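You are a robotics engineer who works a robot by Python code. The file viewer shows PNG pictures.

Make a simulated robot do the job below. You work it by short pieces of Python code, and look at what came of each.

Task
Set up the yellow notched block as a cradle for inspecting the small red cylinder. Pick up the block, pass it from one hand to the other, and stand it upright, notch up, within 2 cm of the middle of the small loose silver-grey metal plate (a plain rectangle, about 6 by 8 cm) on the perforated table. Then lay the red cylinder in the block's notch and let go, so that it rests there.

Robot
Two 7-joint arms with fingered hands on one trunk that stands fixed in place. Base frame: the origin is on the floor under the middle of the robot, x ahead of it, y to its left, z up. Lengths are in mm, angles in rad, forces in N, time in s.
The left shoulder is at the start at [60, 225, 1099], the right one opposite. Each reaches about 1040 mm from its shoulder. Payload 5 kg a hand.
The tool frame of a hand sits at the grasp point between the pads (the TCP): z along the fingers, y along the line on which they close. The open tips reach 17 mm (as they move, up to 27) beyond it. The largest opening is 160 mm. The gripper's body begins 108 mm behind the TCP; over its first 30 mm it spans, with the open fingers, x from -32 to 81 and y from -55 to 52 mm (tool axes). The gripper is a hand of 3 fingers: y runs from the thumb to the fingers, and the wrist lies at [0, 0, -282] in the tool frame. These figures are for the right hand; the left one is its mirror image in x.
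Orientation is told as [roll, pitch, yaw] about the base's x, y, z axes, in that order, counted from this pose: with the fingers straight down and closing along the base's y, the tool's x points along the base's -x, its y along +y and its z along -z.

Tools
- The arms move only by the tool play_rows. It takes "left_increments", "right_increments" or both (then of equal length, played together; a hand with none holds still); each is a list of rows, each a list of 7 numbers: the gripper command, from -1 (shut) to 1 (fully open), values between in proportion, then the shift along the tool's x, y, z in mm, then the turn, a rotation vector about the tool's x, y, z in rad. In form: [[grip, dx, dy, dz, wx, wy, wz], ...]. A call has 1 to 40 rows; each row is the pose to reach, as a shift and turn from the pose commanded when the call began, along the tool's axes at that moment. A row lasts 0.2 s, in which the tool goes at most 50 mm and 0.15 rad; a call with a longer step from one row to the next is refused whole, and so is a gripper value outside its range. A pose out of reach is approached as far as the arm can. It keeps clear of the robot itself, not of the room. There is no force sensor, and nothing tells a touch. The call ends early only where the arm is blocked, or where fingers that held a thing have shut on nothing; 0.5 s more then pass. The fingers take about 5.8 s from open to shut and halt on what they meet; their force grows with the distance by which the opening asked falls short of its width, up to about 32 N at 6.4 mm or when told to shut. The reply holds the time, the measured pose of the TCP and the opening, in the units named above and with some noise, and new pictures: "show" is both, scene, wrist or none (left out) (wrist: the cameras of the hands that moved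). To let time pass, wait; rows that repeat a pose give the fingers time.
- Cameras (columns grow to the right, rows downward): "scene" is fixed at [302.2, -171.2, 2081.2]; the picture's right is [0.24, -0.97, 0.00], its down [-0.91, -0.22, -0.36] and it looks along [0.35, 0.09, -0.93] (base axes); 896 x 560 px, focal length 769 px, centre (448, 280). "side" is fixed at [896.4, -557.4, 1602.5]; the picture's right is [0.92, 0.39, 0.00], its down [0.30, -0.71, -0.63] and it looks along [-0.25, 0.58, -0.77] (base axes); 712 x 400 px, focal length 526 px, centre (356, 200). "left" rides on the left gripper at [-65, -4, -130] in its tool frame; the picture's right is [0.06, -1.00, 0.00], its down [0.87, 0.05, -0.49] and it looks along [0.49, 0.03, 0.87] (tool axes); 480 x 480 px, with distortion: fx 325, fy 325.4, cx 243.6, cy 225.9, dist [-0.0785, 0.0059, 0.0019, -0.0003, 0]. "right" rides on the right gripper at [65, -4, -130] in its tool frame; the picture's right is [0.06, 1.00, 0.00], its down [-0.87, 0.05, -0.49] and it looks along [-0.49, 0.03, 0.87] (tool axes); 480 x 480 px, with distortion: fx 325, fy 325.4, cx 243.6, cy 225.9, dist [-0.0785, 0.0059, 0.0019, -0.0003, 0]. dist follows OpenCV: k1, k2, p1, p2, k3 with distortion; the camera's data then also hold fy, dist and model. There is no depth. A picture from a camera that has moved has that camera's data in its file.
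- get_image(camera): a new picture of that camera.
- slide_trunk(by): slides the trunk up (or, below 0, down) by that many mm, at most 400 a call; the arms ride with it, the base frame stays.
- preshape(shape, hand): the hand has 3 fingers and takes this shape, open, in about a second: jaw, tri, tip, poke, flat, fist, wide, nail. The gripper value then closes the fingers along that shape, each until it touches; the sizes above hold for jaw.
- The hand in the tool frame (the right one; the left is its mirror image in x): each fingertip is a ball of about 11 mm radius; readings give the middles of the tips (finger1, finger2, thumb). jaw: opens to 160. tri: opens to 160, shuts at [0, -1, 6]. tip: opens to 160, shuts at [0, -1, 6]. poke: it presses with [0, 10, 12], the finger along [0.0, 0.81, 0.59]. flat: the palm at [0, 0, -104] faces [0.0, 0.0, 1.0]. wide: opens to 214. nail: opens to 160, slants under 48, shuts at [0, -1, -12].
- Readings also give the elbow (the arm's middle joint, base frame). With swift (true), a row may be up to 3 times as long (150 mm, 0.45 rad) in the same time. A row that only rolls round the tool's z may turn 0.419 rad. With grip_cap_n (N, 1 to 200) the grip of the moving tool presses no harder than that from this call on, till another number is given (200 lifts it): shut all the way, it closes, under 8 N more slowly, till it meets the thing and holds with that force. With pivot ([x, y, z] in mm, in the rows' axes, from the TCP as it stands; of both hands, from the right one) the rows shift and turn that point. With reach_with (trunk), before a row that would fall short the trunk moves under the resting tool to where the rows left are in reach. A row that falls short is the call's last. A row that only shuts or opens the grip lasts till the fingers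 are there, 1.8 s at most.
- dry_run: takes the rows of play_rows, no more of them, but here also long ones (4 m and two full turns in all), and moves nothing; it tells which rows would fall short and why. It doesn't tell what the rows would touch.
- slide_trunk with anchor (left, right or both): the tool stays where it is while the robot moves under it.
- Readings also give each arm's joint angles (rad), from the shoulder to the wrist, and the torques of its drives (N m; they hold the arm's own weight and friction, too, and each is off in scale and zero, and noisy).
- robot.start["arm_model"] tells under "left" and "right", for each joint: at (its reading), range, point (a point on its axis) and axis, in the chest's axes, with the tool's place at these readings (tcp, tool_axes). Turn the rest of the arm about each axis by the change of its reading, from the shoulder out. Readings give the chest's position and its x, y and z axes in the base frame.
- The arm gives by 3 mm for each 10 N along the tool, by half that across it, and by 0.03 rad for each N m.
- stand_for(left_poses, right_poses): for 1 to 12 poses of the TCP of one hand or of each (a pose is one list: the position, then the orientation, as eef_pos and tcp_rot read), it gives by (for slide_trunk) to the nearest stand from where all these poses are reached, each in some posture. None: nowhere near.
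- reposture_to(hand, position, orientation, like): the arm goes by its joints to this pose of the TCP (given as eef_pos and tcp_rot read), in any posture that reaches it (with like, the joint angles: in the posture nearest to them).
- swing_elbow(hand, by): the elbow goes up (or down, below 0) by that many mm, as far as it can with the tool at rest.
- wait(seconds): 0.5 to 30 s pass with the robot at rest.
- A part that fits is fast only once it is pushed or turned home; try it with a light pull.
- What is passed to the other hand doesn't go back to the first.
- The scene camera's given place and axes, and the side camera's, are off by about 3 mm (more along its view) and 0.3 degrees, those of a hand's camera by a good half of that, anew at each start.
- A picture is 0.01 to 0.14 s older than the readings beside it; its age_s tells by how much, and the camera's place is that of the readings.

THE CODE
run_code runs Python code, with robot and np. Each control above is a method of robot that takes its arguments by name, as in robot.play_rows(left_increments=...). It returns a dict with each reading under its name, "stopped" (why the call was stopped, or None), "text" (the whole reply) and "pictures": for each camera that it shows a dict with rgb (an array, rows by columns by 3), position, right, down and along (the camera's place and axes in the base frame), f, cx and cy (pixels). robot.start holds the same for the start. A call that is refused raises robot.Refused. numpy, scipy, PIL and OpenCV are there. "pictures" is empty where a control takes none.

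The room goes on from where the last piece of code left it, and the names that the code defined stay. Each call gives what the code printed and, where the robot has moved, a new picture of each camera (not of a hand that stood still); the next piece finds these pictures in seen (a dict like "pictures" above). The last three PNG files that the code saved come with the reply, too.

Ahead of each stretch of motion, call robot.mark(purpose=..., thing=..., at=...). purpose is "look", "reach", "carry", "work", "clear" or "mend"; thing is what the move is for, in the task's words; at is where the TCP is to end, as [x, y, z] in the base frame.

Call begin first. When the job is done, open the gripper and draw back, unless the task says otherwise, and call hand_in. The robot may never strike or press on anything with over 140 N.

Request:
begin()

```text
The code runs in /workdir/runs/start0.
time_s: 0.0
left_eef_pos: [620.5, 161.4, 1075.1]
left_tcp_rot: [0.001, 0.0, 0.0]
left_finger_gap: 160.3
left_shape: jaw
left_fingertips: [[-15.1, 91.3, 6.2], [14.8, 91.6, 5.7], [0.4, -92.0, 5.2]]
left_joint angles: [-0.304, 0.541, -0.066, 1.435, -0.759, 1.508, 1.489]
left_joint torques: [-10.2, -21.72, 3.02, -9.89, -0.15, -0.05, 0.12]
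left_elbow: [289.4, 272.2, 1427.8]
right_eef_pos: [626.1, -319.1, 1161.7]
right_tcp_rot: [0.001, 0.0, 0.0]
right_finger_gap: 160.0
right_shape: jaw
right_fingertips: [[15.0, 90.3, 7.5], [-14.5, 90.0, 7.2], [0.6, -92.7, 5.2]]
right_joint angles: [-0.159, 0.459, -0.171, 1.19, -0.845, 1.815, -2.115]
right_joint torques: [-5.48, -26.61, 1.67, -8.04, 0.16, 0.05, 0.07]
right_elbow: [271.6, -316.2, 1428.9]
trunk travel left (down, up): [-487.0, 103.0]
chest position: [0.4, -1.5, 1098.9]
chest axes: [[1.0, -0.0002, -0.0001], [0.0002, 1.0, 0.0], [0.0001, 0.0, 1.0]]
at 0 s; pictures: scene, right, left, side
```

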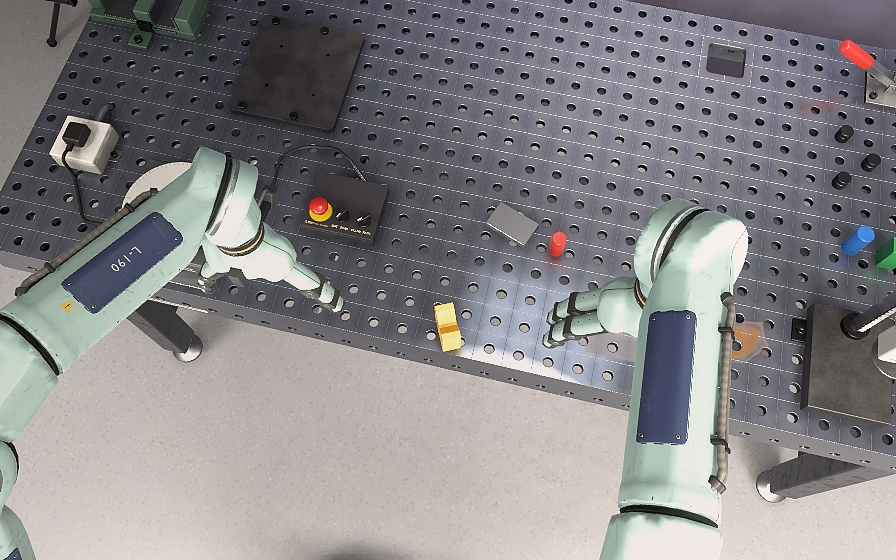

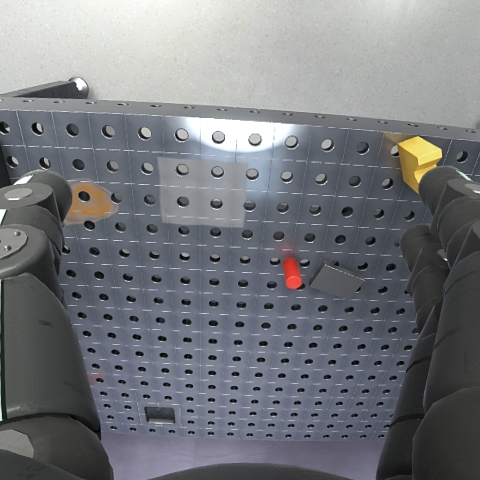

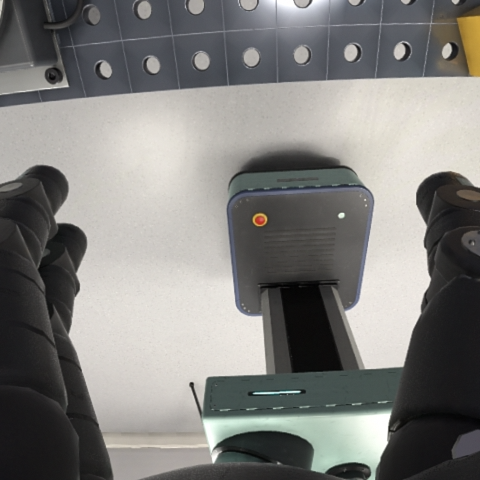

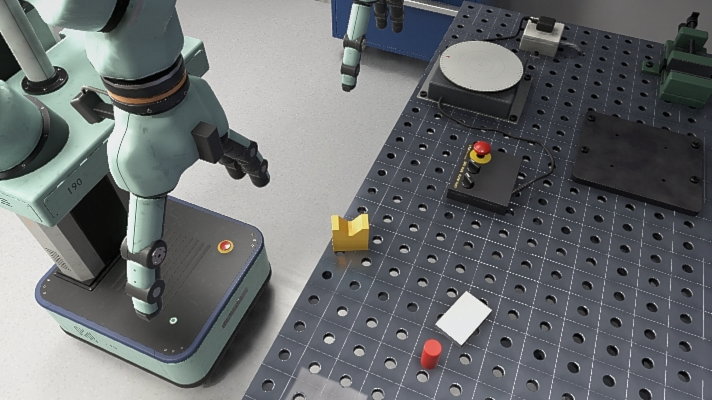

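```python
import numpy as np, cv2
from PIL import Image
S=robot.start
print(S.keys())
for k,v in S['pictures'].items():
    print(k,{a:b for a,b in v.items() if a!='rgb'})
print(S['arm_model'])
def crop(p,box,s,name):
    im=Image.fromarray(p['rgb']).crop(box); im=im.resize((im.width*s,im.height*s),Image.BICUBIC); im.save(name)
crop(S['pictures']['scene'],(410,180,590,370),5,'a.png')
crop(S['pictures']['side'],(310,190,510,390),5,'b.png')
crop(S['pictures']['right'],(270,120,470,320),5,'c.png')
```

```text
dict_keys(['stopped', 'text', 'time_s', 'left_eef_pos', 'left_tcp_rot', 'left_finger_gap', 'left_shape', 'left_fingertips', 'left_joint angles', 'left_joint torques', 'left_elbow', 'right_eef_pos', 'right_tcp_rot', 'right_finger_gap', 'right_shape', 'right_fingertips', 'right_joint angles', 'right_joint torques', 'right_elbow', 'trunk travel left (down, up)', 'chest position', 'chest axes', 'pictures', 'arm_model'])
scene {'position': array([ 302.2, -171.2, 2081.2]), 'right': array([ 0.2356, -0.9719,  0.    ]), 'down': array([-0.9062, -0.2196, -0.3614]), 'along': array([ 0.3513,  0.0851, -0.9324]), 'f': 769.3, 'cx': 448.0, 'cy': 280.0, 'age_s': 0.093}
right {'position': array([ 560.6, -322.5, 1291.3]), 'right': array([-6.210e-02,  9.981e-01, -5.000e-04]), 'down': array([0.8693, 0.0543, 0.4914]), 'along': array([ 0.4906,  0.03  , -0.8709]), 'f': 325.0, 'cx': 243.6, 'cy': 225.9, 'fy': 325.4, 'dist': array([-0.0785,  0.0059,  0.0019, -0.0003,  0.    ]), 'model': 'radial', 'age_s': 0.025}
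left {'position': array([ 687.1,  155.8, 1204.8]), 'right': array([-6.370e-02, -9.979e-01, -8.000e-04]), 'down': array([-0.8689,  0.0551,  0.4919]), 'along': array([-0.4909,  0.032 , -0.8707]), 'f': 325.0, 'cx': 243.6, 'cy': 225.9, 'fy': 325.4, 'dist': array([-0.0785,  0.0059,  0.0019, -0.0003,  0.    ]), 'model': 'radial', 'age_s': 0.04}
side {'position': array([ 896.4, -557.4, 1602.5]), 'right': array([0.9198, 0.3925, 0.    ]), 'down': array([ 0.3032, -0.7106, -0.6349]), 'along': array([-0.2492,  0.584 , -0.7726]), 'f': 526.4, 'cx': 356.0, 'cy': 200.0, 'age_s': 0.061}
{'left': {'at': [-0.30281, 0.5414, -0.0665, 1.43553, -0.75869, 1.50727, 1.48807], 'range': [[-2.25147, 2.25147], [-1.46608, 2.05949], [-2.56563, 2.56563], [0.03491, 2.56563], [-2.86234, 2.86234], [-2.86234, 2.86234], [-3.00197, 3.00197]], 'point': [[59.9, 166.3, -160.3], [59.9, 224.8, 0.1], [119.1, 242.9, 103.4], [289.9, 271.0, 328.4], [405.7, 241.0, 330.0], [620.7, 161.0, 258.5], [620.7, 161.0, 188.5]], 'axis': [[-0.0001, 0.3429, 0.9394], [0.2983, 0.8966, -0.3273], [-0.4918, -0.1495, -0.8578], [0.2433, 0.9223, -0.3002], [-0.8947, 0.333, 0.2977], [-0.0715, 0.863, 0.5001], [-0.0001, 0.0, 1.0]], 'slides': [False, False, False, False, False, False, False], 'tcp': [620.7, 161.0, -23.3], 'tool_axes': [[-1.0, 0.0002, -0.0001], [0.0002, 1.0, 0.0], [0.0001, 0.0, -1.0]]}, 'right': {'at': [-0.15952, 0.4592, -0.17174, 1.19031, -0.84439, 1.81549, -2.11551], 'range': [[-2.25147, 2.25147], [-1.46608, 2.05949], [-2.56563, 2.56563], [0.03491, 2.56563], [-2.86234, 2.86234], [-2.86234, 2.86234], [-3.00197, 3.00197]], 'point': [[59.9, -166.2, -160.3], [59.9, -224.8, 0.1], [112.6, -253.9, 104.5], [270.6, -316.9, 331.7], [386.2, -324.6, 361.3], [625.9, -318.7, 344.9], [625.9, -318.7, 274.9]], 'axis': [[0.0001, 0.3429, -0.9394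], [-0.1588, 0.9275, 0.3385], [0.4376, -0.2412, 0.8662], [-0.0052, 0.9627, 0.2707], [0.9974, 0.0246, -0.0683], [0.449, 0.7405, -0.5001], [0.0002, 0.0, -1.0]], 'slides': [False, False, False, False, False, False, False], 'tcp': [625.9, -318.7, 63.2], 'tool_axes': [[-1.0, 0.0002, -0.0002], [0.0002, 1.0, 0.0], [0.0002, 0.0, -1.0]]}}
at 0 s; pictures: a.png, b.png, c.png
```

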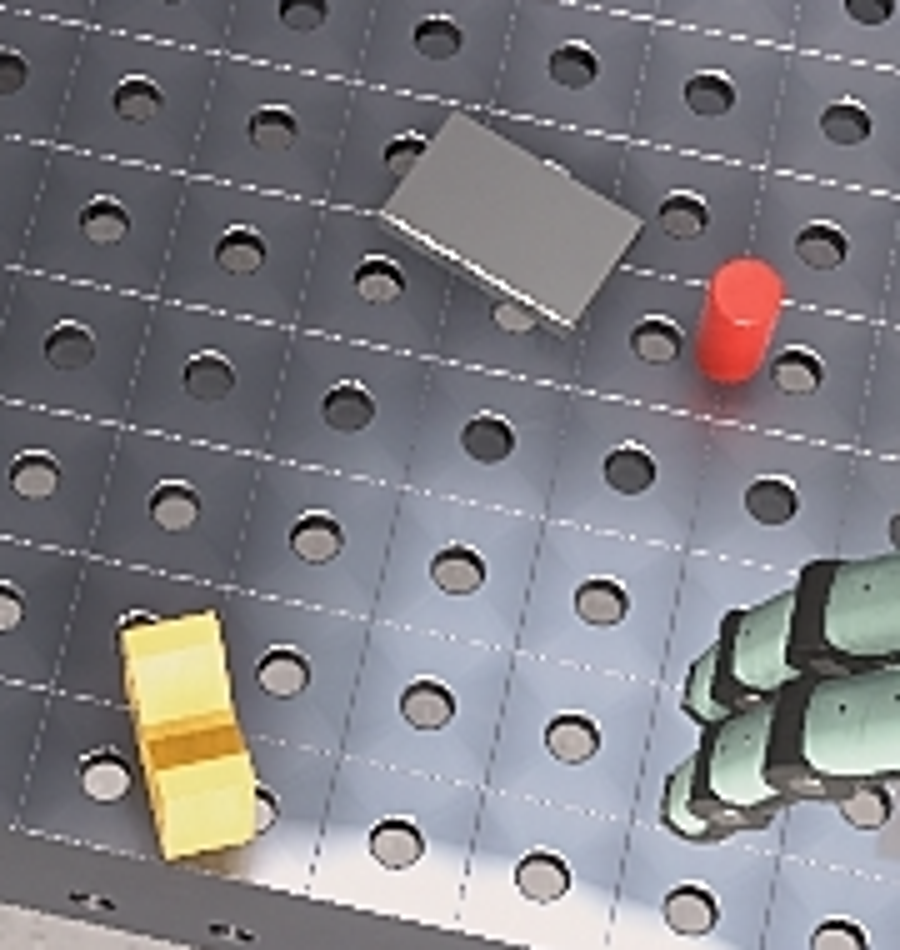

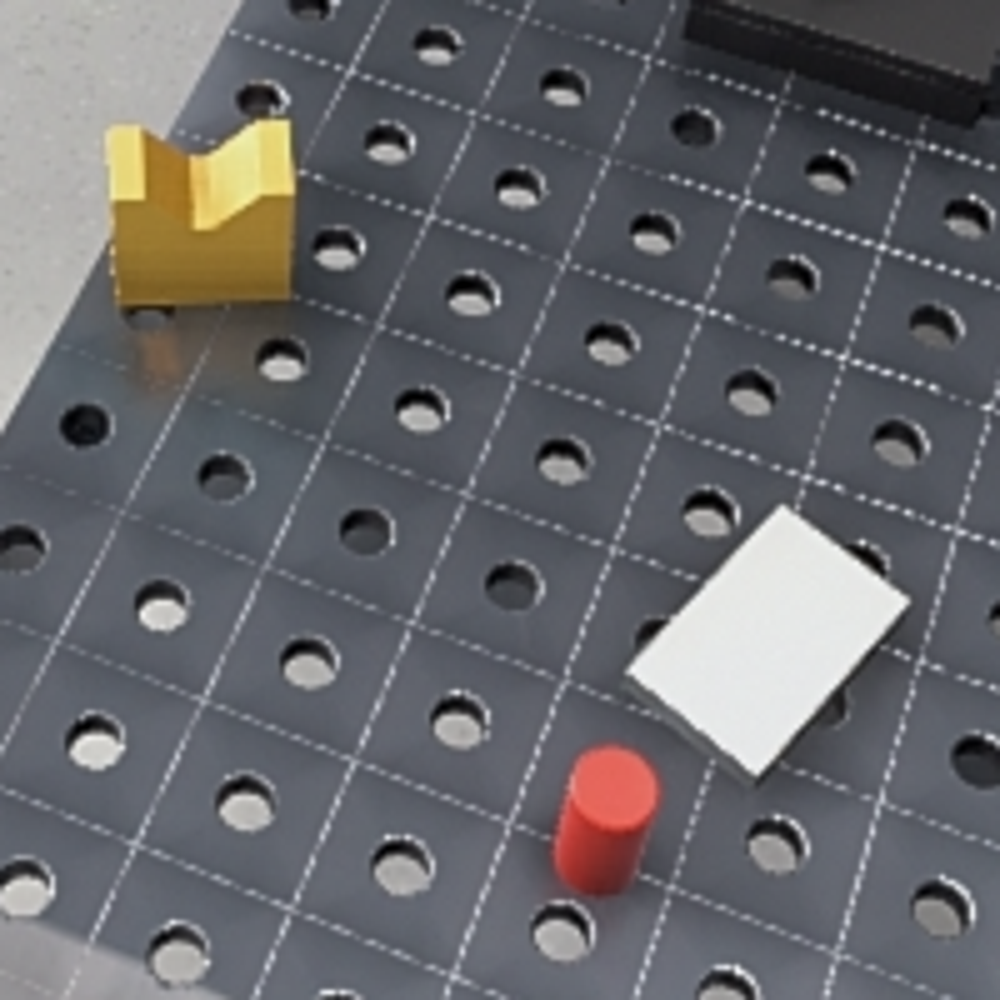

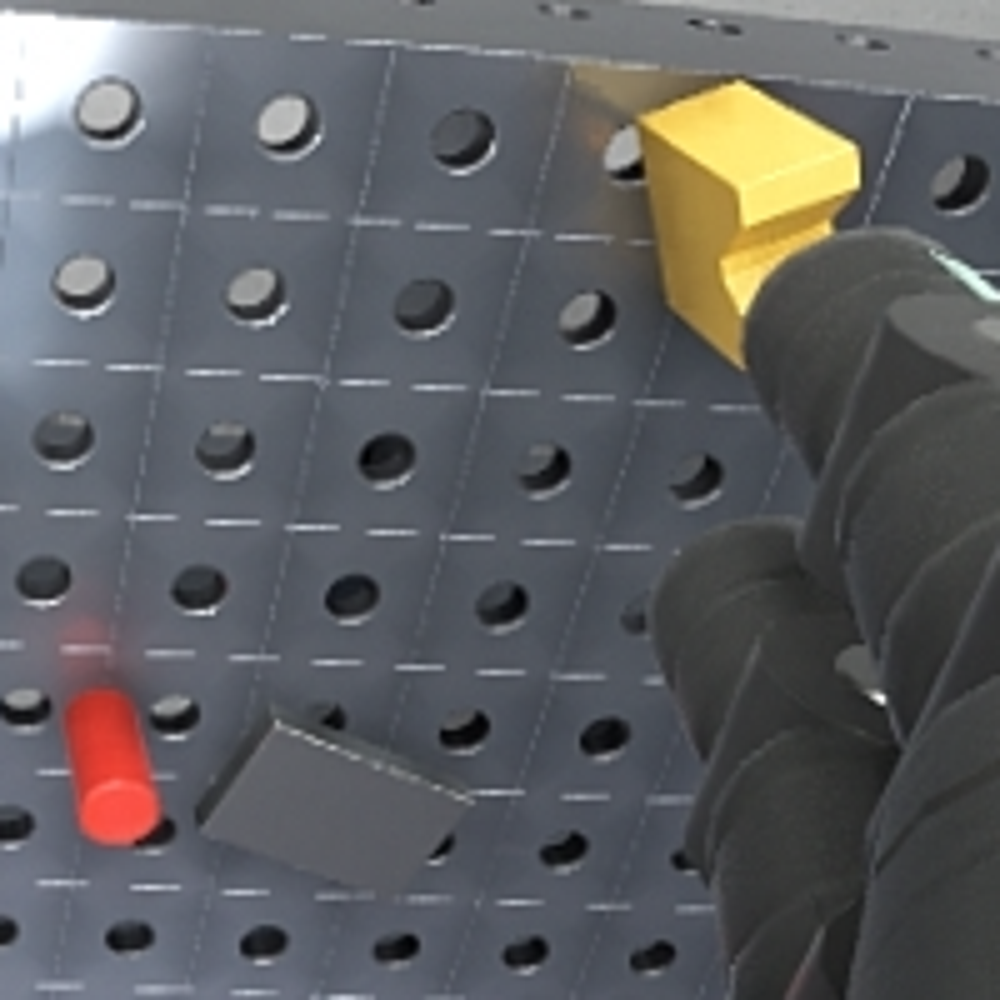

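```python
from scipy.spatial.transform import Rotation as Rot, Slerp
from scipy.optimize import least_squares
def proj(p,X):
    X=np.atleast_2d(np.array(X,float))-p['position']
    x=X@p['right']/(X@p['along']); y=X@p['down']/(X@p['along'])
    if 'dist' in p:
        k1,k2,p1,p2,k3=p['dist']; r2=x*x+y*y; k=1+k1*r2+k2*r2*r2+k3*r2**3
        x,y=x*k+2*p1*x*y+p2*(r2+2*x*x), y*k+p1*(r2+2*y*y)+2*p2*x*y
    return np.c_[p['cx']+p['f']*x,p['cy']+p.get('fy',p['f'])*y]
def ray(p,u,v):
    if 'dist' in p:
        K=np.array([[p['f'],0,p['cx']],[0,p['fy'],p['cy']],[0,0,1]])
        x,y=cv2.undistortPoints(np.array([[[u,v]]],float),K,np.array(p['dist']))[0,0]
    else: x,y=(u-p['cx'])/p['f'],(v-p['cy'])/p['f']
    d=p['along']+x*p['right']+y*p['down']; return np.array(p['position']),d/np.linalg.norm(d)
def tri(obs):
    A=np.zeros((3,3));b=np.zeros(3)
    for p,u,v in obs:
        o,d=ray(p,u,v);M=np.eye(3)-np.outer(d,d);A+=M;b+=M@o
    X=np.linalg.solve(A,b)
    return X,[np.round(proj(p,X)[0]-[u,v],1) for p,u,v in obs]
def onz(p,u,v,z):
    o,d=ray(p,u,v);return o+d*(z-o[2])/d[2]
P=S['pictures']
sc=lambda u,v:(P['scene'],410+u/5,180+v/5)
sd=lambda u,v:(P['side'],310+u/5,190+v/5)
rr=lambda u,v:(P['right'],270+u/5-.5,120+v/5-.5)
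np.set_printoptions(precision=3,suppress=True)
F={'plA':[sc(458,110),sd(910,598),rr(400,900)],
'plB':[sc(643,222),sd(754,778),rr(197,825)],
'plC':[sc(572,325),sd(627,674),rr(277,722)],
'plD':[sc(384,212),sd(784,504),rr(476,802)],
'cyltop':[sc(748,290),sd(614,787),rr(119,812)],
'b_near_right_top':[sc(255,825),sd(111,199),rr(739,192)],
'b_near_left_top':[sc(163,843),sd(107,127),rr(856,146)],
'b_far_right_top':[sc(216,611),sd(294,193)],
'b_far_left_top':[sc(121,628),sd(290,120)],
'b_near_right_bot':[sd(119,305),rr(638,122)],
'b_far_right_bot':[sd(291,299),rr(668,302)],
'hole':[sc(283,672),sd(281,358),rr(587,318)],
'hole2':[sc(427,705),sd(224,477),rr(423,307)],
}
for k,o in F.items(): print(k,*tri(o))
```

```text
plA [ 935.542 -115.421  860.226] [array([-0.1, -3.6]), array([-1.8, -1.3]), array([-1.6, -2.2])]
plB [ 908.858 -189.71   856.08 ] [array([ 0.8, -2.9]), array([-0.8, -1.1]), array([-0.4, -2.4])]
plC [ 863.566 -172.286  857.155] [array([ 0.2, -3. ]), array([-0.7, -1.4]), array([-1.4, -2.5])]
plD [890.619 -98.752 860.087] [array([ 0. , -3.8]), array([-1.7, -1.1]), array([-1.4, -2.4])]
cyltop [ 872.314 -227.843  896.764] [array([ 0.5, -3.1]), array([-0.9, -1.2]), array([-0.9, -2.6])]
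b_near_right_top [ 656.489 -105.02   905.853] [array([-1., -9.]), array([-2.5, -0.4]), array([-2.3, -8.3])]
b_near_left_top [643.044 -78.225 905.628] [array([-0.9, -8.5]), array([-2.3, -0.4]), array([-2.2, -8. ])]
b_far_right_top [712.52  -79.098 903.375] [array([-0.8, -1.5]), array([-1.5,  0.7])]
b_far_left_top [699.687 -50.607 902.479] [array([-0.7, -1.4]), array([-1.3,  0.7])]
b_near_right_bot [ 663.61  -105.524  851.603] [array([ 0.7, -1.4]), array([-1.9, -0.6])]
b_far_right_bot [716.262 -79.614 849.609] [array([ 0.5, -1. ]), array([-1.3, -0.4])]
hole [ 720.041 -102.257  846.214] [array([-0.1, -3.4]), array([-0.5, -0.8]), array([-1.3, -3.2])]
hole2 [ 720.377 -152.069  845.472] [array([-0.1, -3.5]), array([-0.5, -0.7]), array([-1.3, -3.3])]
at 0 s; pictures: none, as the robot has not moved
```

```python
from scipy import ndimage as ndi
def avg_image(cam,n=6):
    ims=[]
    for i in range(n):
        r=robot.get_image(camera=cam)
        p=r['pictures'][cam] if 'pictures' in r else r
        ims.append(p)
    p=dict(ims[0]); p['rgb']=np.mean([q['rgb'] for q in ims],0).round().astype(np.uint8)
    for k in ['position','right','down','along']: p[k]=np.mean([q[k] for q in ims],0)
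    return p
P0={c:avg_image(c) for c in ['scene','side','right','left']}
for c,p in P0.items(): print(c,p['position'],p['along'],p['right'])
def rectify(p,z,x0=600,x1=1200,y0=-600,y1=300,s=1.2):
    xs=np.arange(x1,x0,-1/s);ys=np.arange(y1,y0,-1/s)
    X,Y=np.meshgrid(xs,ys,indexing='ij')
    uv=proj(p,np.c_[X.ravel(),Y.ravel(),np.full(X.size,z)]).astype(np.float32)
    if 'dist' not in p: uv-=.5
    return cv2.remap(p['rgb'],uv[:,0].reshape(X.shape),uv[:,1].reshape(X.shape),cv2.INTER_CUBIC)
for n,c in zip('abc',['scene','side','right']): Image.fromarray(rectify(P0[c],848)).save(n+'.png')
```

```text
scene [ 302.2 -171.2 2081.2] [ 0.351  0.085 -0.932] [ 0.236 -0.972  0.   ]
side [ 896.4 -557.4 1602.5] [-0.249  0.584 -0.773] [0.92  0.393 0.   ]
right [ 560.6 -322.5 1291.3] [ 0.491  0.03  -0.871] [-0.062  0.998 -0.001]
left [ 687.1  155.8 1204.8] [-0.491  0.032 -0.871] [-0.064 -0.998 -0.001]
at 0 s; pictures: a.png, b.png, c.png
```

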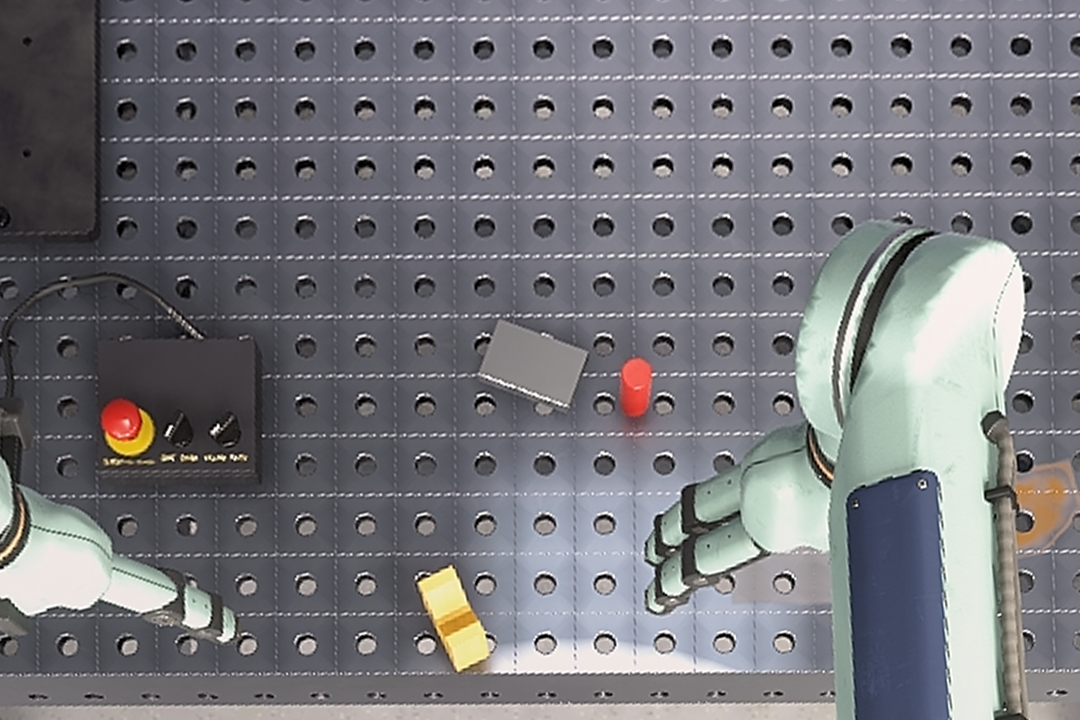

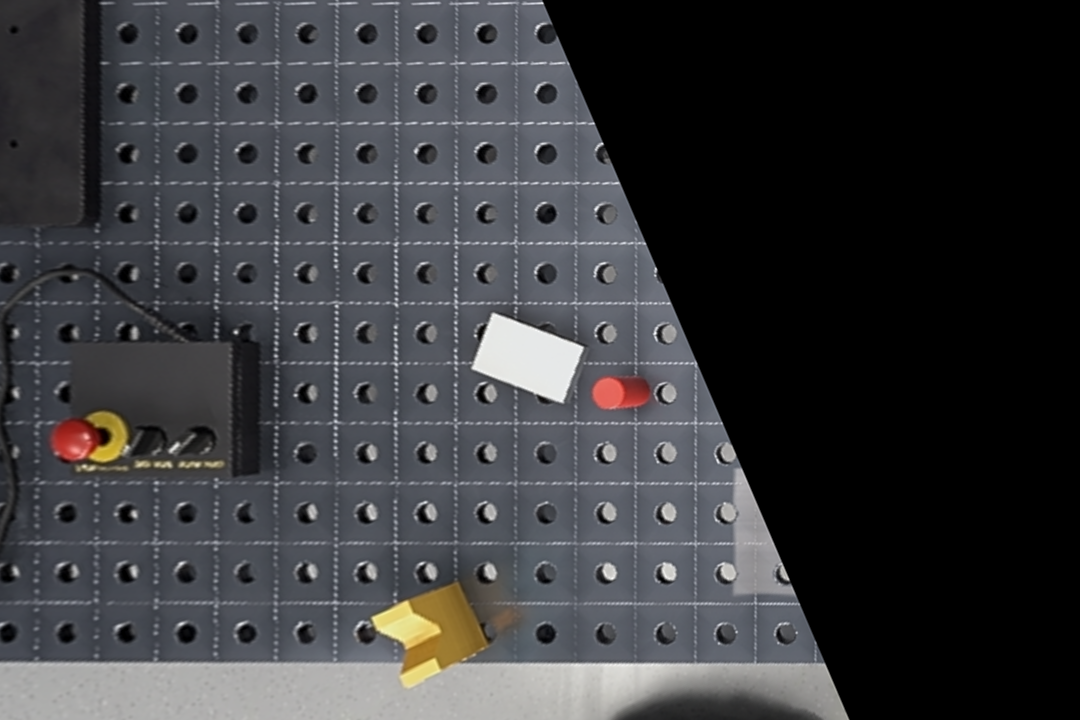

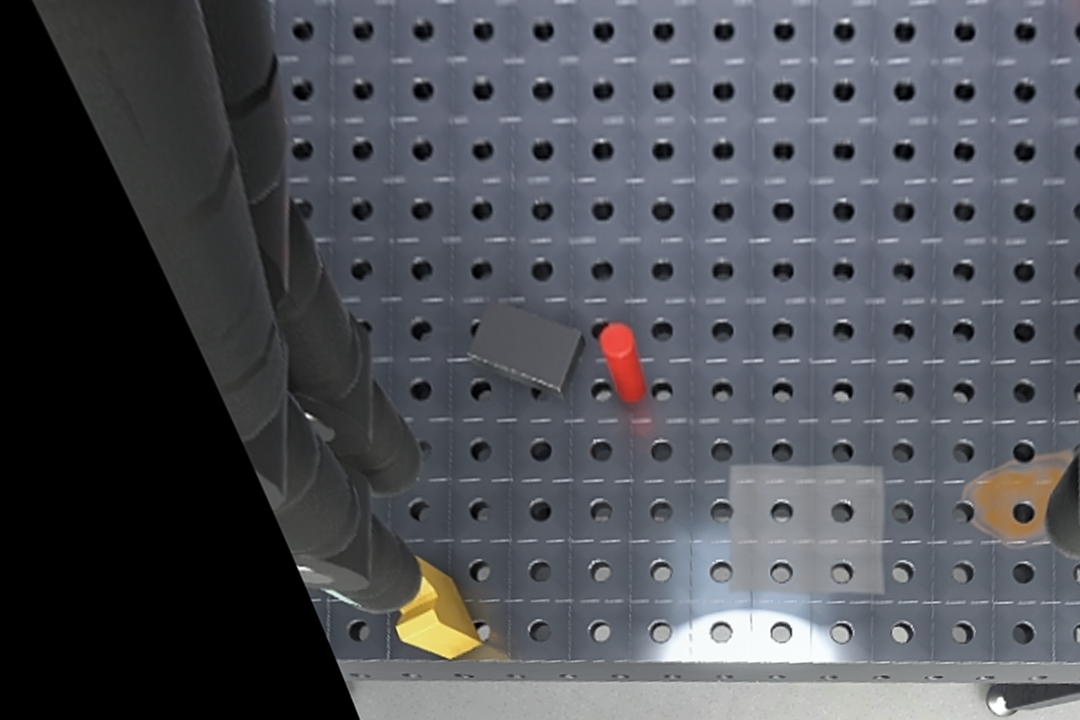

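```python
def pix(p,X):
    uv=proj(p,X)
    return uv if 'dist' in p else uv-.5
def corr(p,c):
    q=dict(p); M=np.array([p['right'],p['down'],p['along']]).T
    U,_,Vt=np.linalg.svd(M); M=U@Vt
    M2=M@Rot.from_rotvec(np.array(c[3:])*1e-3).as_matrix()
    q['position']=p['position']+M@c[:3]; q['right'],q['down'],q['along']=M2.T
    return q
def gridobs(p,T,w=9):
    x0,y0,z,yaw=T
    g=p['rgb'].astype(float).mean(2); H,W=g.shape; out=[]
    ts=np.linspace(-20,20,41); os_=np.arange(-w,w+.01,.25)
    for ax in (0,1):
      for i in range(0,16):
        for j in range(-18,18):
            if ax==0:
                if i==0: continue
                c=np.array([50*i,50*j+25]);a=np.array([0,1]);n=np.array([1,0])
            else: c=np.array([50*i+25,50*j]);a=np.array([1,0]);n=np.array([0,1])
            XY=c+ts[:,None,None]*a+os_[None,:,None]*n
            X=t2b(XY.reshape(-1,2),T)
            if ((X-p['position'])@p['along']).min()<50: continue
            d=(X-p['position']);
            if (d@p['along']/np.linalg.norm(d,axis=1)).min()<.68: continue
            uv=pix(p,X)
            if uv.min()<2 or uv[:,0].max()>W-3 or uv[:,1].max()>H-3: continue
            v=ndi.map_coordinates(g,[uv[:,1],uv[:,0]],order=1).reshape(41,-1)
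            pr=ndi.gaussian_filter1d(v.mean(0),2);k=pr.argmax()
            if k<10 or k>len(pr)-11: continue
            bg=np.r_[pr[:max(k-12,1)],pr[min(k+12,len(pr)-1):]]
            if pr[k]-np.median(bg)<6 or bg.std()>.22*(pr[k]-np.median(bg)): continue
            o=os_[k]+.25*.5*(pr[k-1]-pr[k+1])/(pr[k-1]-2*pr[k]+pr[k+1])
            out.append((ax,c[ax],*proj(p,t2b(np.array([c+o*n]),T))[0]))
    return np.array(out)
def t2b(XY,T):
    x0,y0,z,yaw=T;c,s=np.cos(yaw*1e-3),np.sin(yaw*1e-3)
    return np.c_[x0+c*XY[:,0]-s*XY[:,1],y0+s*XY[:,0]+c*XY[:,1],np.full(len(XY),z)]
def norm_xy(p,uv):
    if 'dist' in p:
        K=np.array([[p['f'],0,p['cx']],[0,p['fy'],p['cy']],[0,0,1]])
        return cv2.undistortPoints(np.ascontiguousarray(uv,float).reshape(-1,1,2),K,np.array(p['dist'])).reshape(-1,2)
    return (uv-[p['cx'],p['cy']])/p['f']
def gridres(p,T,ob):
    xy=norm_xy(p,ob[:,2:4]);d=p['along']+xy[:,:1]*p['right']+xy[:,1:]*p['down']
    t=(T[2]-p['position'][2])/d[:,2];X=p['position']+d*t[:,None]
    c,s=np.cos(T[3]*1e-3),np.sin(T[3]*1e-3);D=X[:,:2]-T[:2]
    L=np.c_[c*D[:,0]+s*D[:,1],-s*D[:,0]+c*D[:,1]]
    return (L[np.arange(len(ob)),ob[:,0].astype(int)]-ob[:,1])*p['f']/t
init={'scene':[638,-79,842,0],'side':[648,-80,848,0],'right':[649,-76,849,0],'left':[648,-78,848,0]}
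cams=list(init)
OB={c:gridobs(P0[c],init[c]) for c in cams}
def fit(OB):
    def res(x):
        T=x[:4];r=[]
        for i,c in enumerate(cams):
            k=x[4+6*i:10+6*i];e=gridres(corr(P0[c],k),T,OB[c])/.4
            r.append(e/np.sqrt(np.sqrt(1+e**2/2)**2)**.8)
            sg=[2,2,4,4,4,4] if c in('scene','side') else [1.5,1.5,2.2,3,3,3]
            r.append(k/sg)
        return np.concatenate(r)
    s=least_squares(res,np.r_[648,-78,848,0,np.zeros(24)]);return s
for it in range(2):
    s=fit(OB);T=s.x[:4];C={c:s.x[4+6*i:10+6*i] for i,c in enumerate(cams)}
    print(T,np.sqrt(np.diag(np.linalg.inv(s.jac.T@s.jac)))[:4])
    for c in cams: print(c,len(OB[c]),C[c],np.median(abs(gridres(corr(P0[c],C[c]),T,OB[c]))))
    OB={c:gridobs(corr(P0[c],C[c]),T,7) for c in cams}
Q={c:corr(P0[c],C[c]) for c in cams}
sc=lambda u,v:(Q['scene'],410+u/5,180+v/5)
sd=lambda u,v:(Q['side'],310+u/5,190+v/5)
for k,o in F.items():
    o=[(Q[[c for c in P if P[c] is p][0]],u,v) for p,u,v in o]; print(k,*tri(o))
```

```text
[650.187 -76.145 850.139  -2.23 ] [0.995 0.985 1.221 1.542]
scene 334 [-0.243 -1.575 -3.541  7.893  0.319  5.716] 0.02123554122809735
side 255 [ 0.744 -0.733 -0.114  2.083  3.065 -0.538] 0.023660629751268265
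right 160 [-0.418 -0.265  0.529 -2.921  1.192 -0.752] 0.18553492753622008
left 12 [ 0.359  0.306  2.133 -1.039  0.871 -0.839] 0.02839662280886108
[650.267 -75.886 850.395  -2.374] [0.991 0.954 1.201 1.528]
scene 386 [-0.52  -1.759 -3.71   7.92   0.375  5.844] 0.02271512358779376
side 266 [ 0.864 -1.048 -0.164  2.085  3.141 -0.418] 0.023058273667905915
right 167 [-0.919 -0.522  0.949 -3.722  1.675 -0.81 ] 0.16974708481795112
left 13 [ 0.168  0.342  1.886 -1.016  0.601 -0.815] 0.026794332797580228
plA [ 940.479 -113.992  863.535] [array([-0.8,  0. ]), array([-0.4, -0.2]), array([-1. ,  0.4])]
plB [ 913.341 -188.448  859.78 ] [array([0.2, 0.6]), array([0.4, 0.1]), array([0.3, 0.3])]
plC [ 868.023 -171.016  860.898] [array([-0.3,  0.5]), array([ 0.3, -0.4]), array([-0.6,  0.3])]
plD [895.511 -97.292 863.383] [array([-0.6, -0.1]), array([-0.4, -0. ]), array([-0.6,  0.3])]
cyltop [ 876.551 -226.637  900.27 ] [array([-0.1,  0.4]), array([0.2, 0. ]), array([-0.1,  0.3])]
b_near_right_top [ 661.037 -103.716  909.069] [array([-0.8, -5.5]), array([-1.9,  0.4]), array([-0.5, -4.7])]
b_near_left_top [647.677 -76.87  908.723] [array([-0.7, -4.9]), array([-1.6,  0.5]), array([-0.3, -4.3])]
b_far_right_top [718.713 -78.722 913.122] [array([0., 0.]), array([ 0., -0.])]
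b_far_left_top [706.051 -50.265 912.093] [array([0.1, 0.2]), array([ 0.2, -0.1])]
b_near_right_bot [ 665.487 -103.299  851.325] [array([ 0.1, -0.2]), array([-0.3, -0.1])]
b_far_right_bot [718.279 -77.092 849.091] [array([-0.1,  0.1]), array([0.1, 0. ])]
hole [ 724.653 -101.074  850.313] [array([0.1, 0.1]), array([ 0.1, -0. ]), array([0., 0.])]
hole2 [ 724.786 -150.962  850.02 ] [array([ 0. , -0.1]), array([0., 0.]), array([ 0.1, -0.1])]
at 0 s; pictures: none, as the robot has not moved
```

```python
for c,box,n in [('scene',(420,292,480,362),'a'),('side',(320,202,385,262),'b'),('right',(385,125,455,205),'c')]:
    crop(P0[c],box,14,n+'.png')
```

```text
at 0 s; pictures: a.png, b.png, c.png
```

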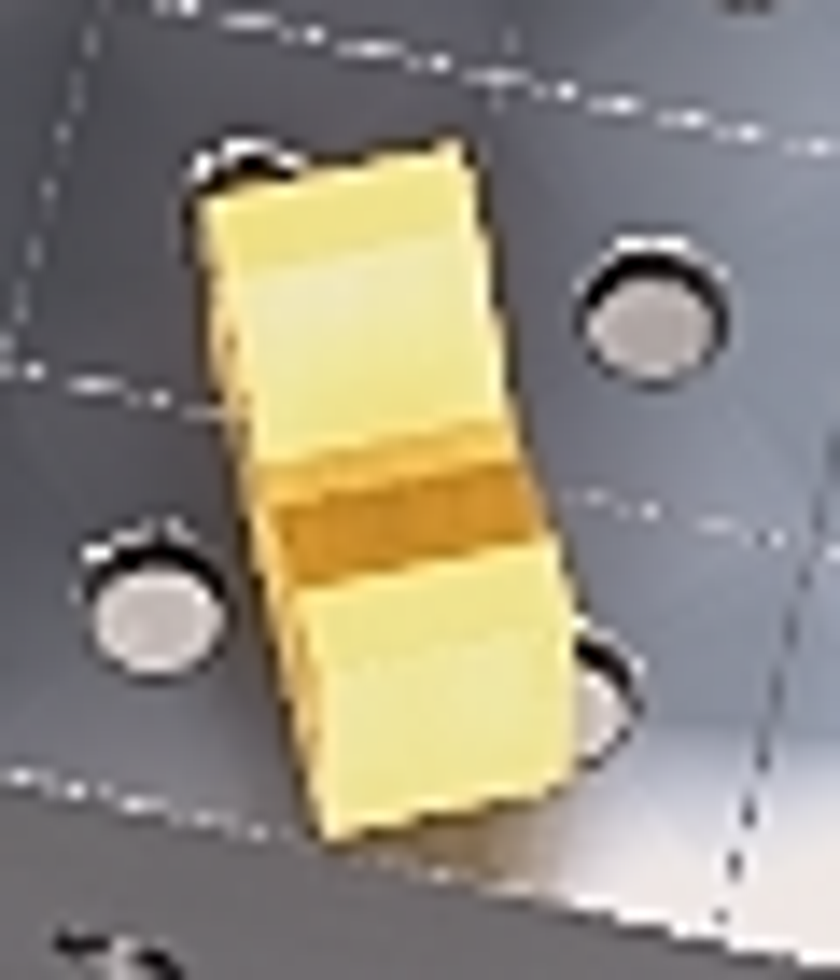

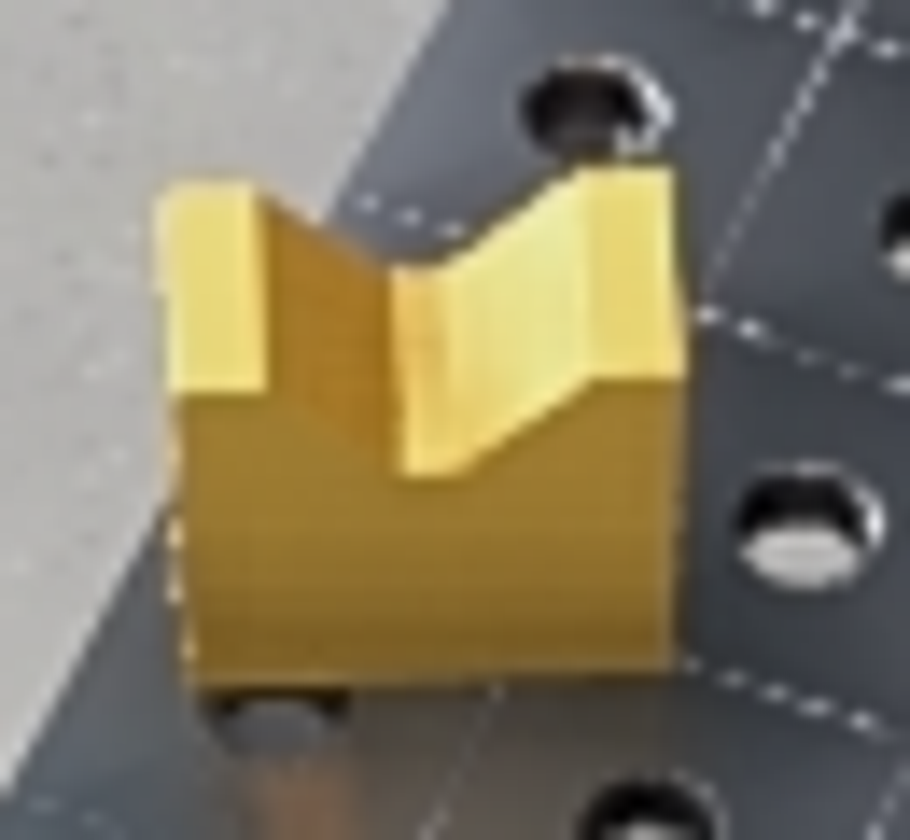

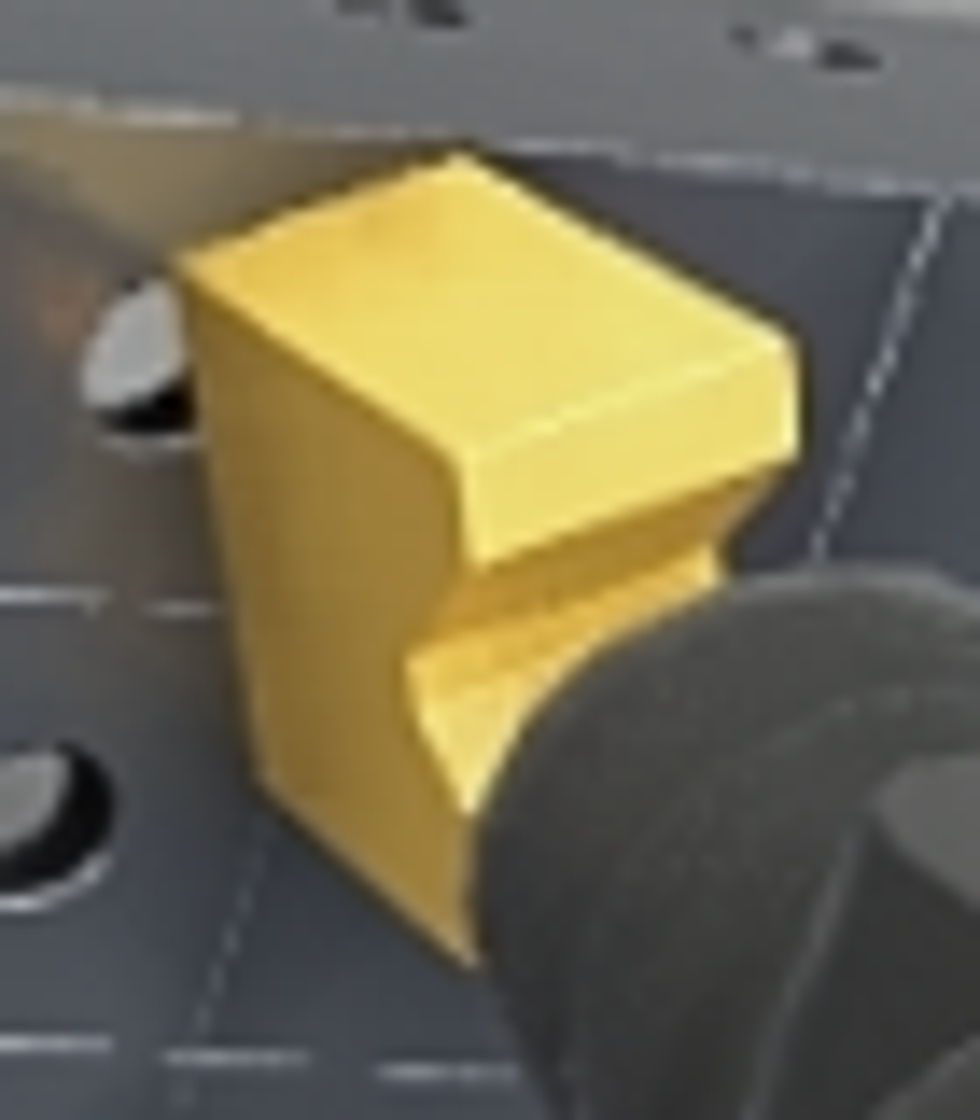

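```python
s1=lambda u,v:('scene',420+u/14,292+v/14)
s2=lambda u,v:('side',320+u/14,202+v/14)
s3=lambda u,v:('right',385+u/14-.5,125+v/14-.5)
# block local: a along the length, b across the thickness, c up (origin: middle of the bottom)
def bverts(d):
    L,W,H,nw,fw,dp=d
    prof=[(-L/2,0),(-L/2,H),(-nw/2,H),(-fw/2,H-dp),(fw/2,H-dp),(nw/2,H),(L/2,H),(L/2,0)]
    return np.array([(a,b,c) for b in(-W/2,W/2) for a,c in prof])
ob=[(0,s1(575,785)),(8,s1(325,842)),(6,s1(463,143)),(14,s1(203,200)),(2,s1(555,535)),(10,s1(300,590)),
(0,s2(195,685)),(7,s2(675,668)),(1,s2(172,393)),(2,s2(267,391)),(3,s2(403,476)),(4,s2(455,474)),(5,s2(592,379)),(6,s2(685,376)),(9,s2(160,184)),(10,s2(253,182)),(11,s2(391,268)),(12,s2(442,266)),(13,s2(580,169)),(14,s2(672,167)),
(0,s3(177,266)),(8,s3(460,152)),(9,s3(794,342)),(1,s3(460,460)),(2,s3(476,568)),(10,s3(800,455)),(3,s3(406,660)),(7,s3(262,782)),(6,s3(476,975))]
def res(x):
    V=Rot.from_euler('z',x[2]).apply(bverts(x[3:9]))+[x[0],x[1],T[2]]
    return np.concatenate([proj(Q[c],V[i])[0]-[u,v] for i,(c,u,v) in ob])
s=least_squares(res,[685,-77,.45,60,30,60,38,6,16]);print(s.x,np.degrees(s.x[2]),abs(s.fun).max());B0=s.x
for c,box,n in [('scene',(480,195,580,265),'a'),('side',(410,285,500,375),'b'),('right',(275,250,375,305),'c')]:
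    crop(P0[c],box,10,n+'.png')
```

```text
[685.099 -77.523   0.437  58.62   30.448  60.945  37.238   5.71   16.74 ] 25.049447793830204 3.564834584682785
at 0 s; pictures: a.png, b.png, c.png
```

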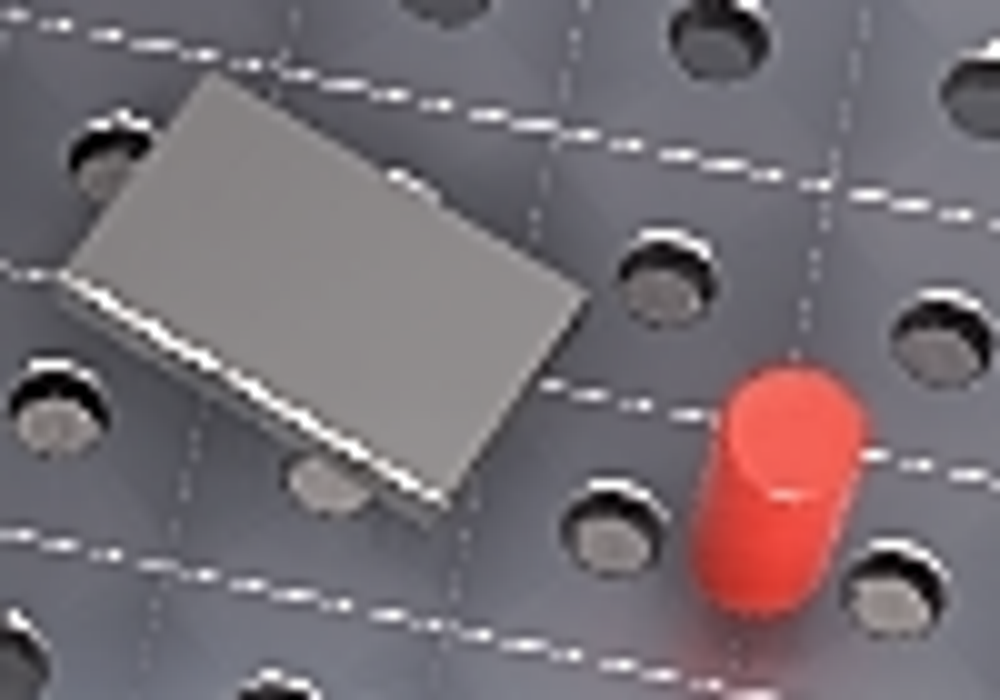

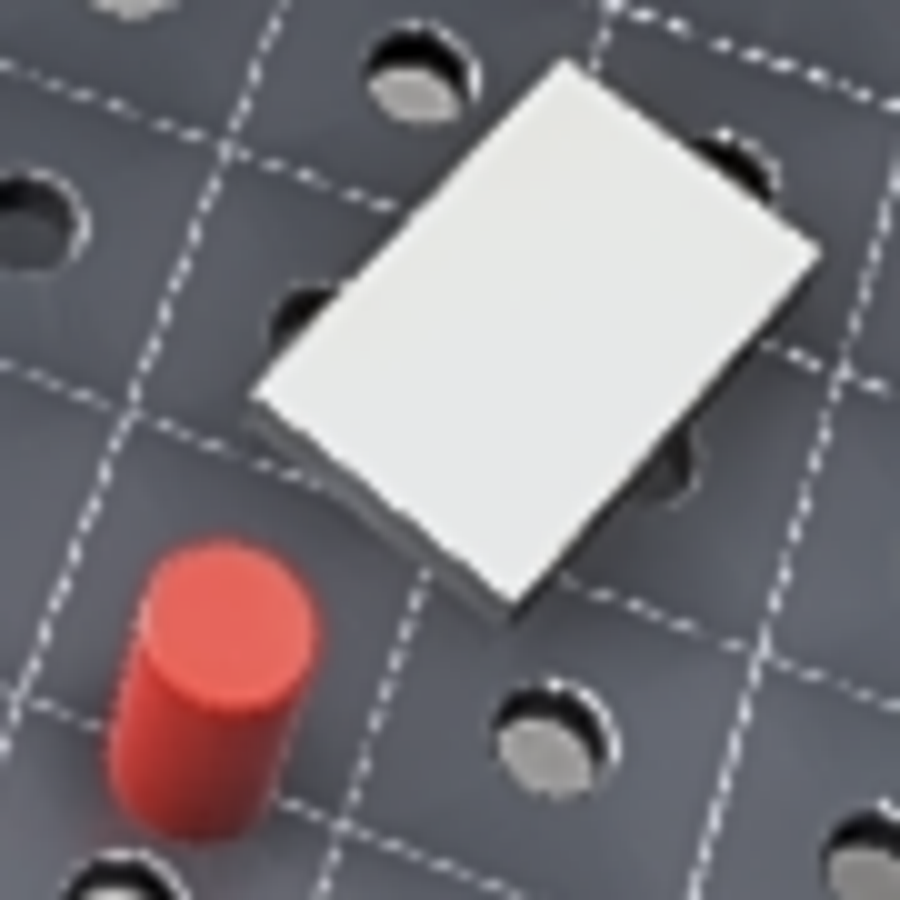

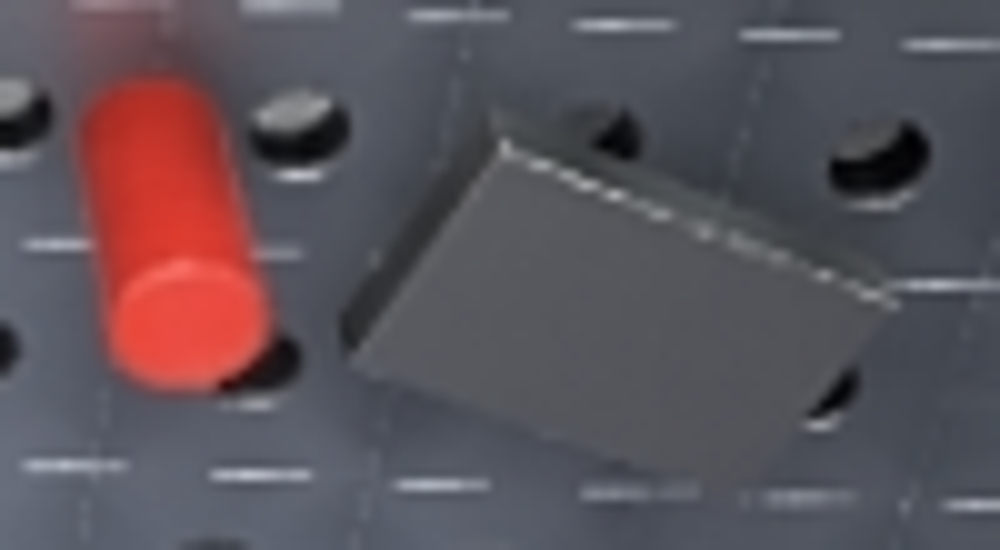

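```python
print(np.round(res(B0).reshape(-1,2),1).tolist())
ob=ob[:-1]
s=least_squares(res,B0,loss='soft_l1',f_scale=.4);print(s.x,np.degrees(s.x[2]),abs(s.fun).max());B0=s.x
s1=lambda u,v:(Q['scene'],480+u/10,195+v/10)
s2=lambda u,v:(Q['side'],410+u/10,285+v/10)
s3=lambda u,v:(Q['right'],275+u/10-.5,250+v/10-.5)
pl=[[s1(214,68),s2(824,250)],[s1(591,293),s2(512,606),s3(349,362)],[s1(442,503),s2(250,397),s3(502,144)],[s1(60,277),s2(565,55),s3(902,302)]]
PL=np.array([tri(o)[0] for o in pl]);print(PL,PL.mean(0),[np.linalg.norm(PL[i]-PL[i-1]) for i in range(4)])
d=PL[0]-PL[1]+PL[3]-PL[2];print(np.degrees(np.arctan2(d[1],d[0])))
print(tri([s1(796,430),s2(228,624),s3(189,326)]))
for f,a,b in[(s1,(724,425),(869,435)),(s2,(138,624),(319,624)),(s3,(107,330),(272,322))]:
    print(np.linalg.norm(onz(*f(*a),900)-onz(*f(*b),900)))
Image.fromarray(P0['scene']['rgb']).resize((1792,1120),Image.BICUBIC).save('a.png')
Image.fromarray(P0['side']['rgb']).resize((1424,800),Image.BICUBIC).save('b.png')
```

```text
[[-0.8, -0.3], [-0.8, -0.8], [0.2, 0.8], [0.3, 0.3], [-0.2, 0.3], [-0.7, 0.1], [-0.4, 0.3], [-0.5, 0.5], [0.1, 0.1], [-0.1, 0.1], [-0.0, -0.3], [-0.3, -0.2], [-0.4, 0.3], [-0.5, 0.3], [0.9, 0.3], [0.7, 0.2], [0.4, -0.1], [0.1, -0.0], [-0.4, 0.6], [-0.5, 0.5], [-0.8, -0.3], [0.4, 0.5], [-0.4, -0.3], [-0.7, -0.5], [-0.8, -0.4], [0.0, -0.4], [-0.2, -0.4], [-0.7, -0.3], [3.6, 3.3]]
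[685.252 -77.517   0.453  59.663  30.124  62.348  37.997   5.886  18.166] 25.927477805937382 1.0386752829884358
[[ 941.574 -114.778  863.453]
 [ 913.489 -188.79   861.88 ]
 [ 867.528 -171.141  861.083]
 [ 895.17   -96.523  862.675]] [ 904.44  -142.808  862.273] [np.float64(49.87205653340863), np.float64(79.17728682063169), np.float64(49.23879976195037), np.float64(79.58924396129846)]
69.44722200063035
(array([ 876.547, -226.627,  900.534]), [array([-0.1,  0.3]), array([ 0.2, -0.1]), array([-0.2,  0.2])])
24.526044749182514
25.489967832486442
25.413323335220863
at 0 s; pictures: a.png, b.png
```

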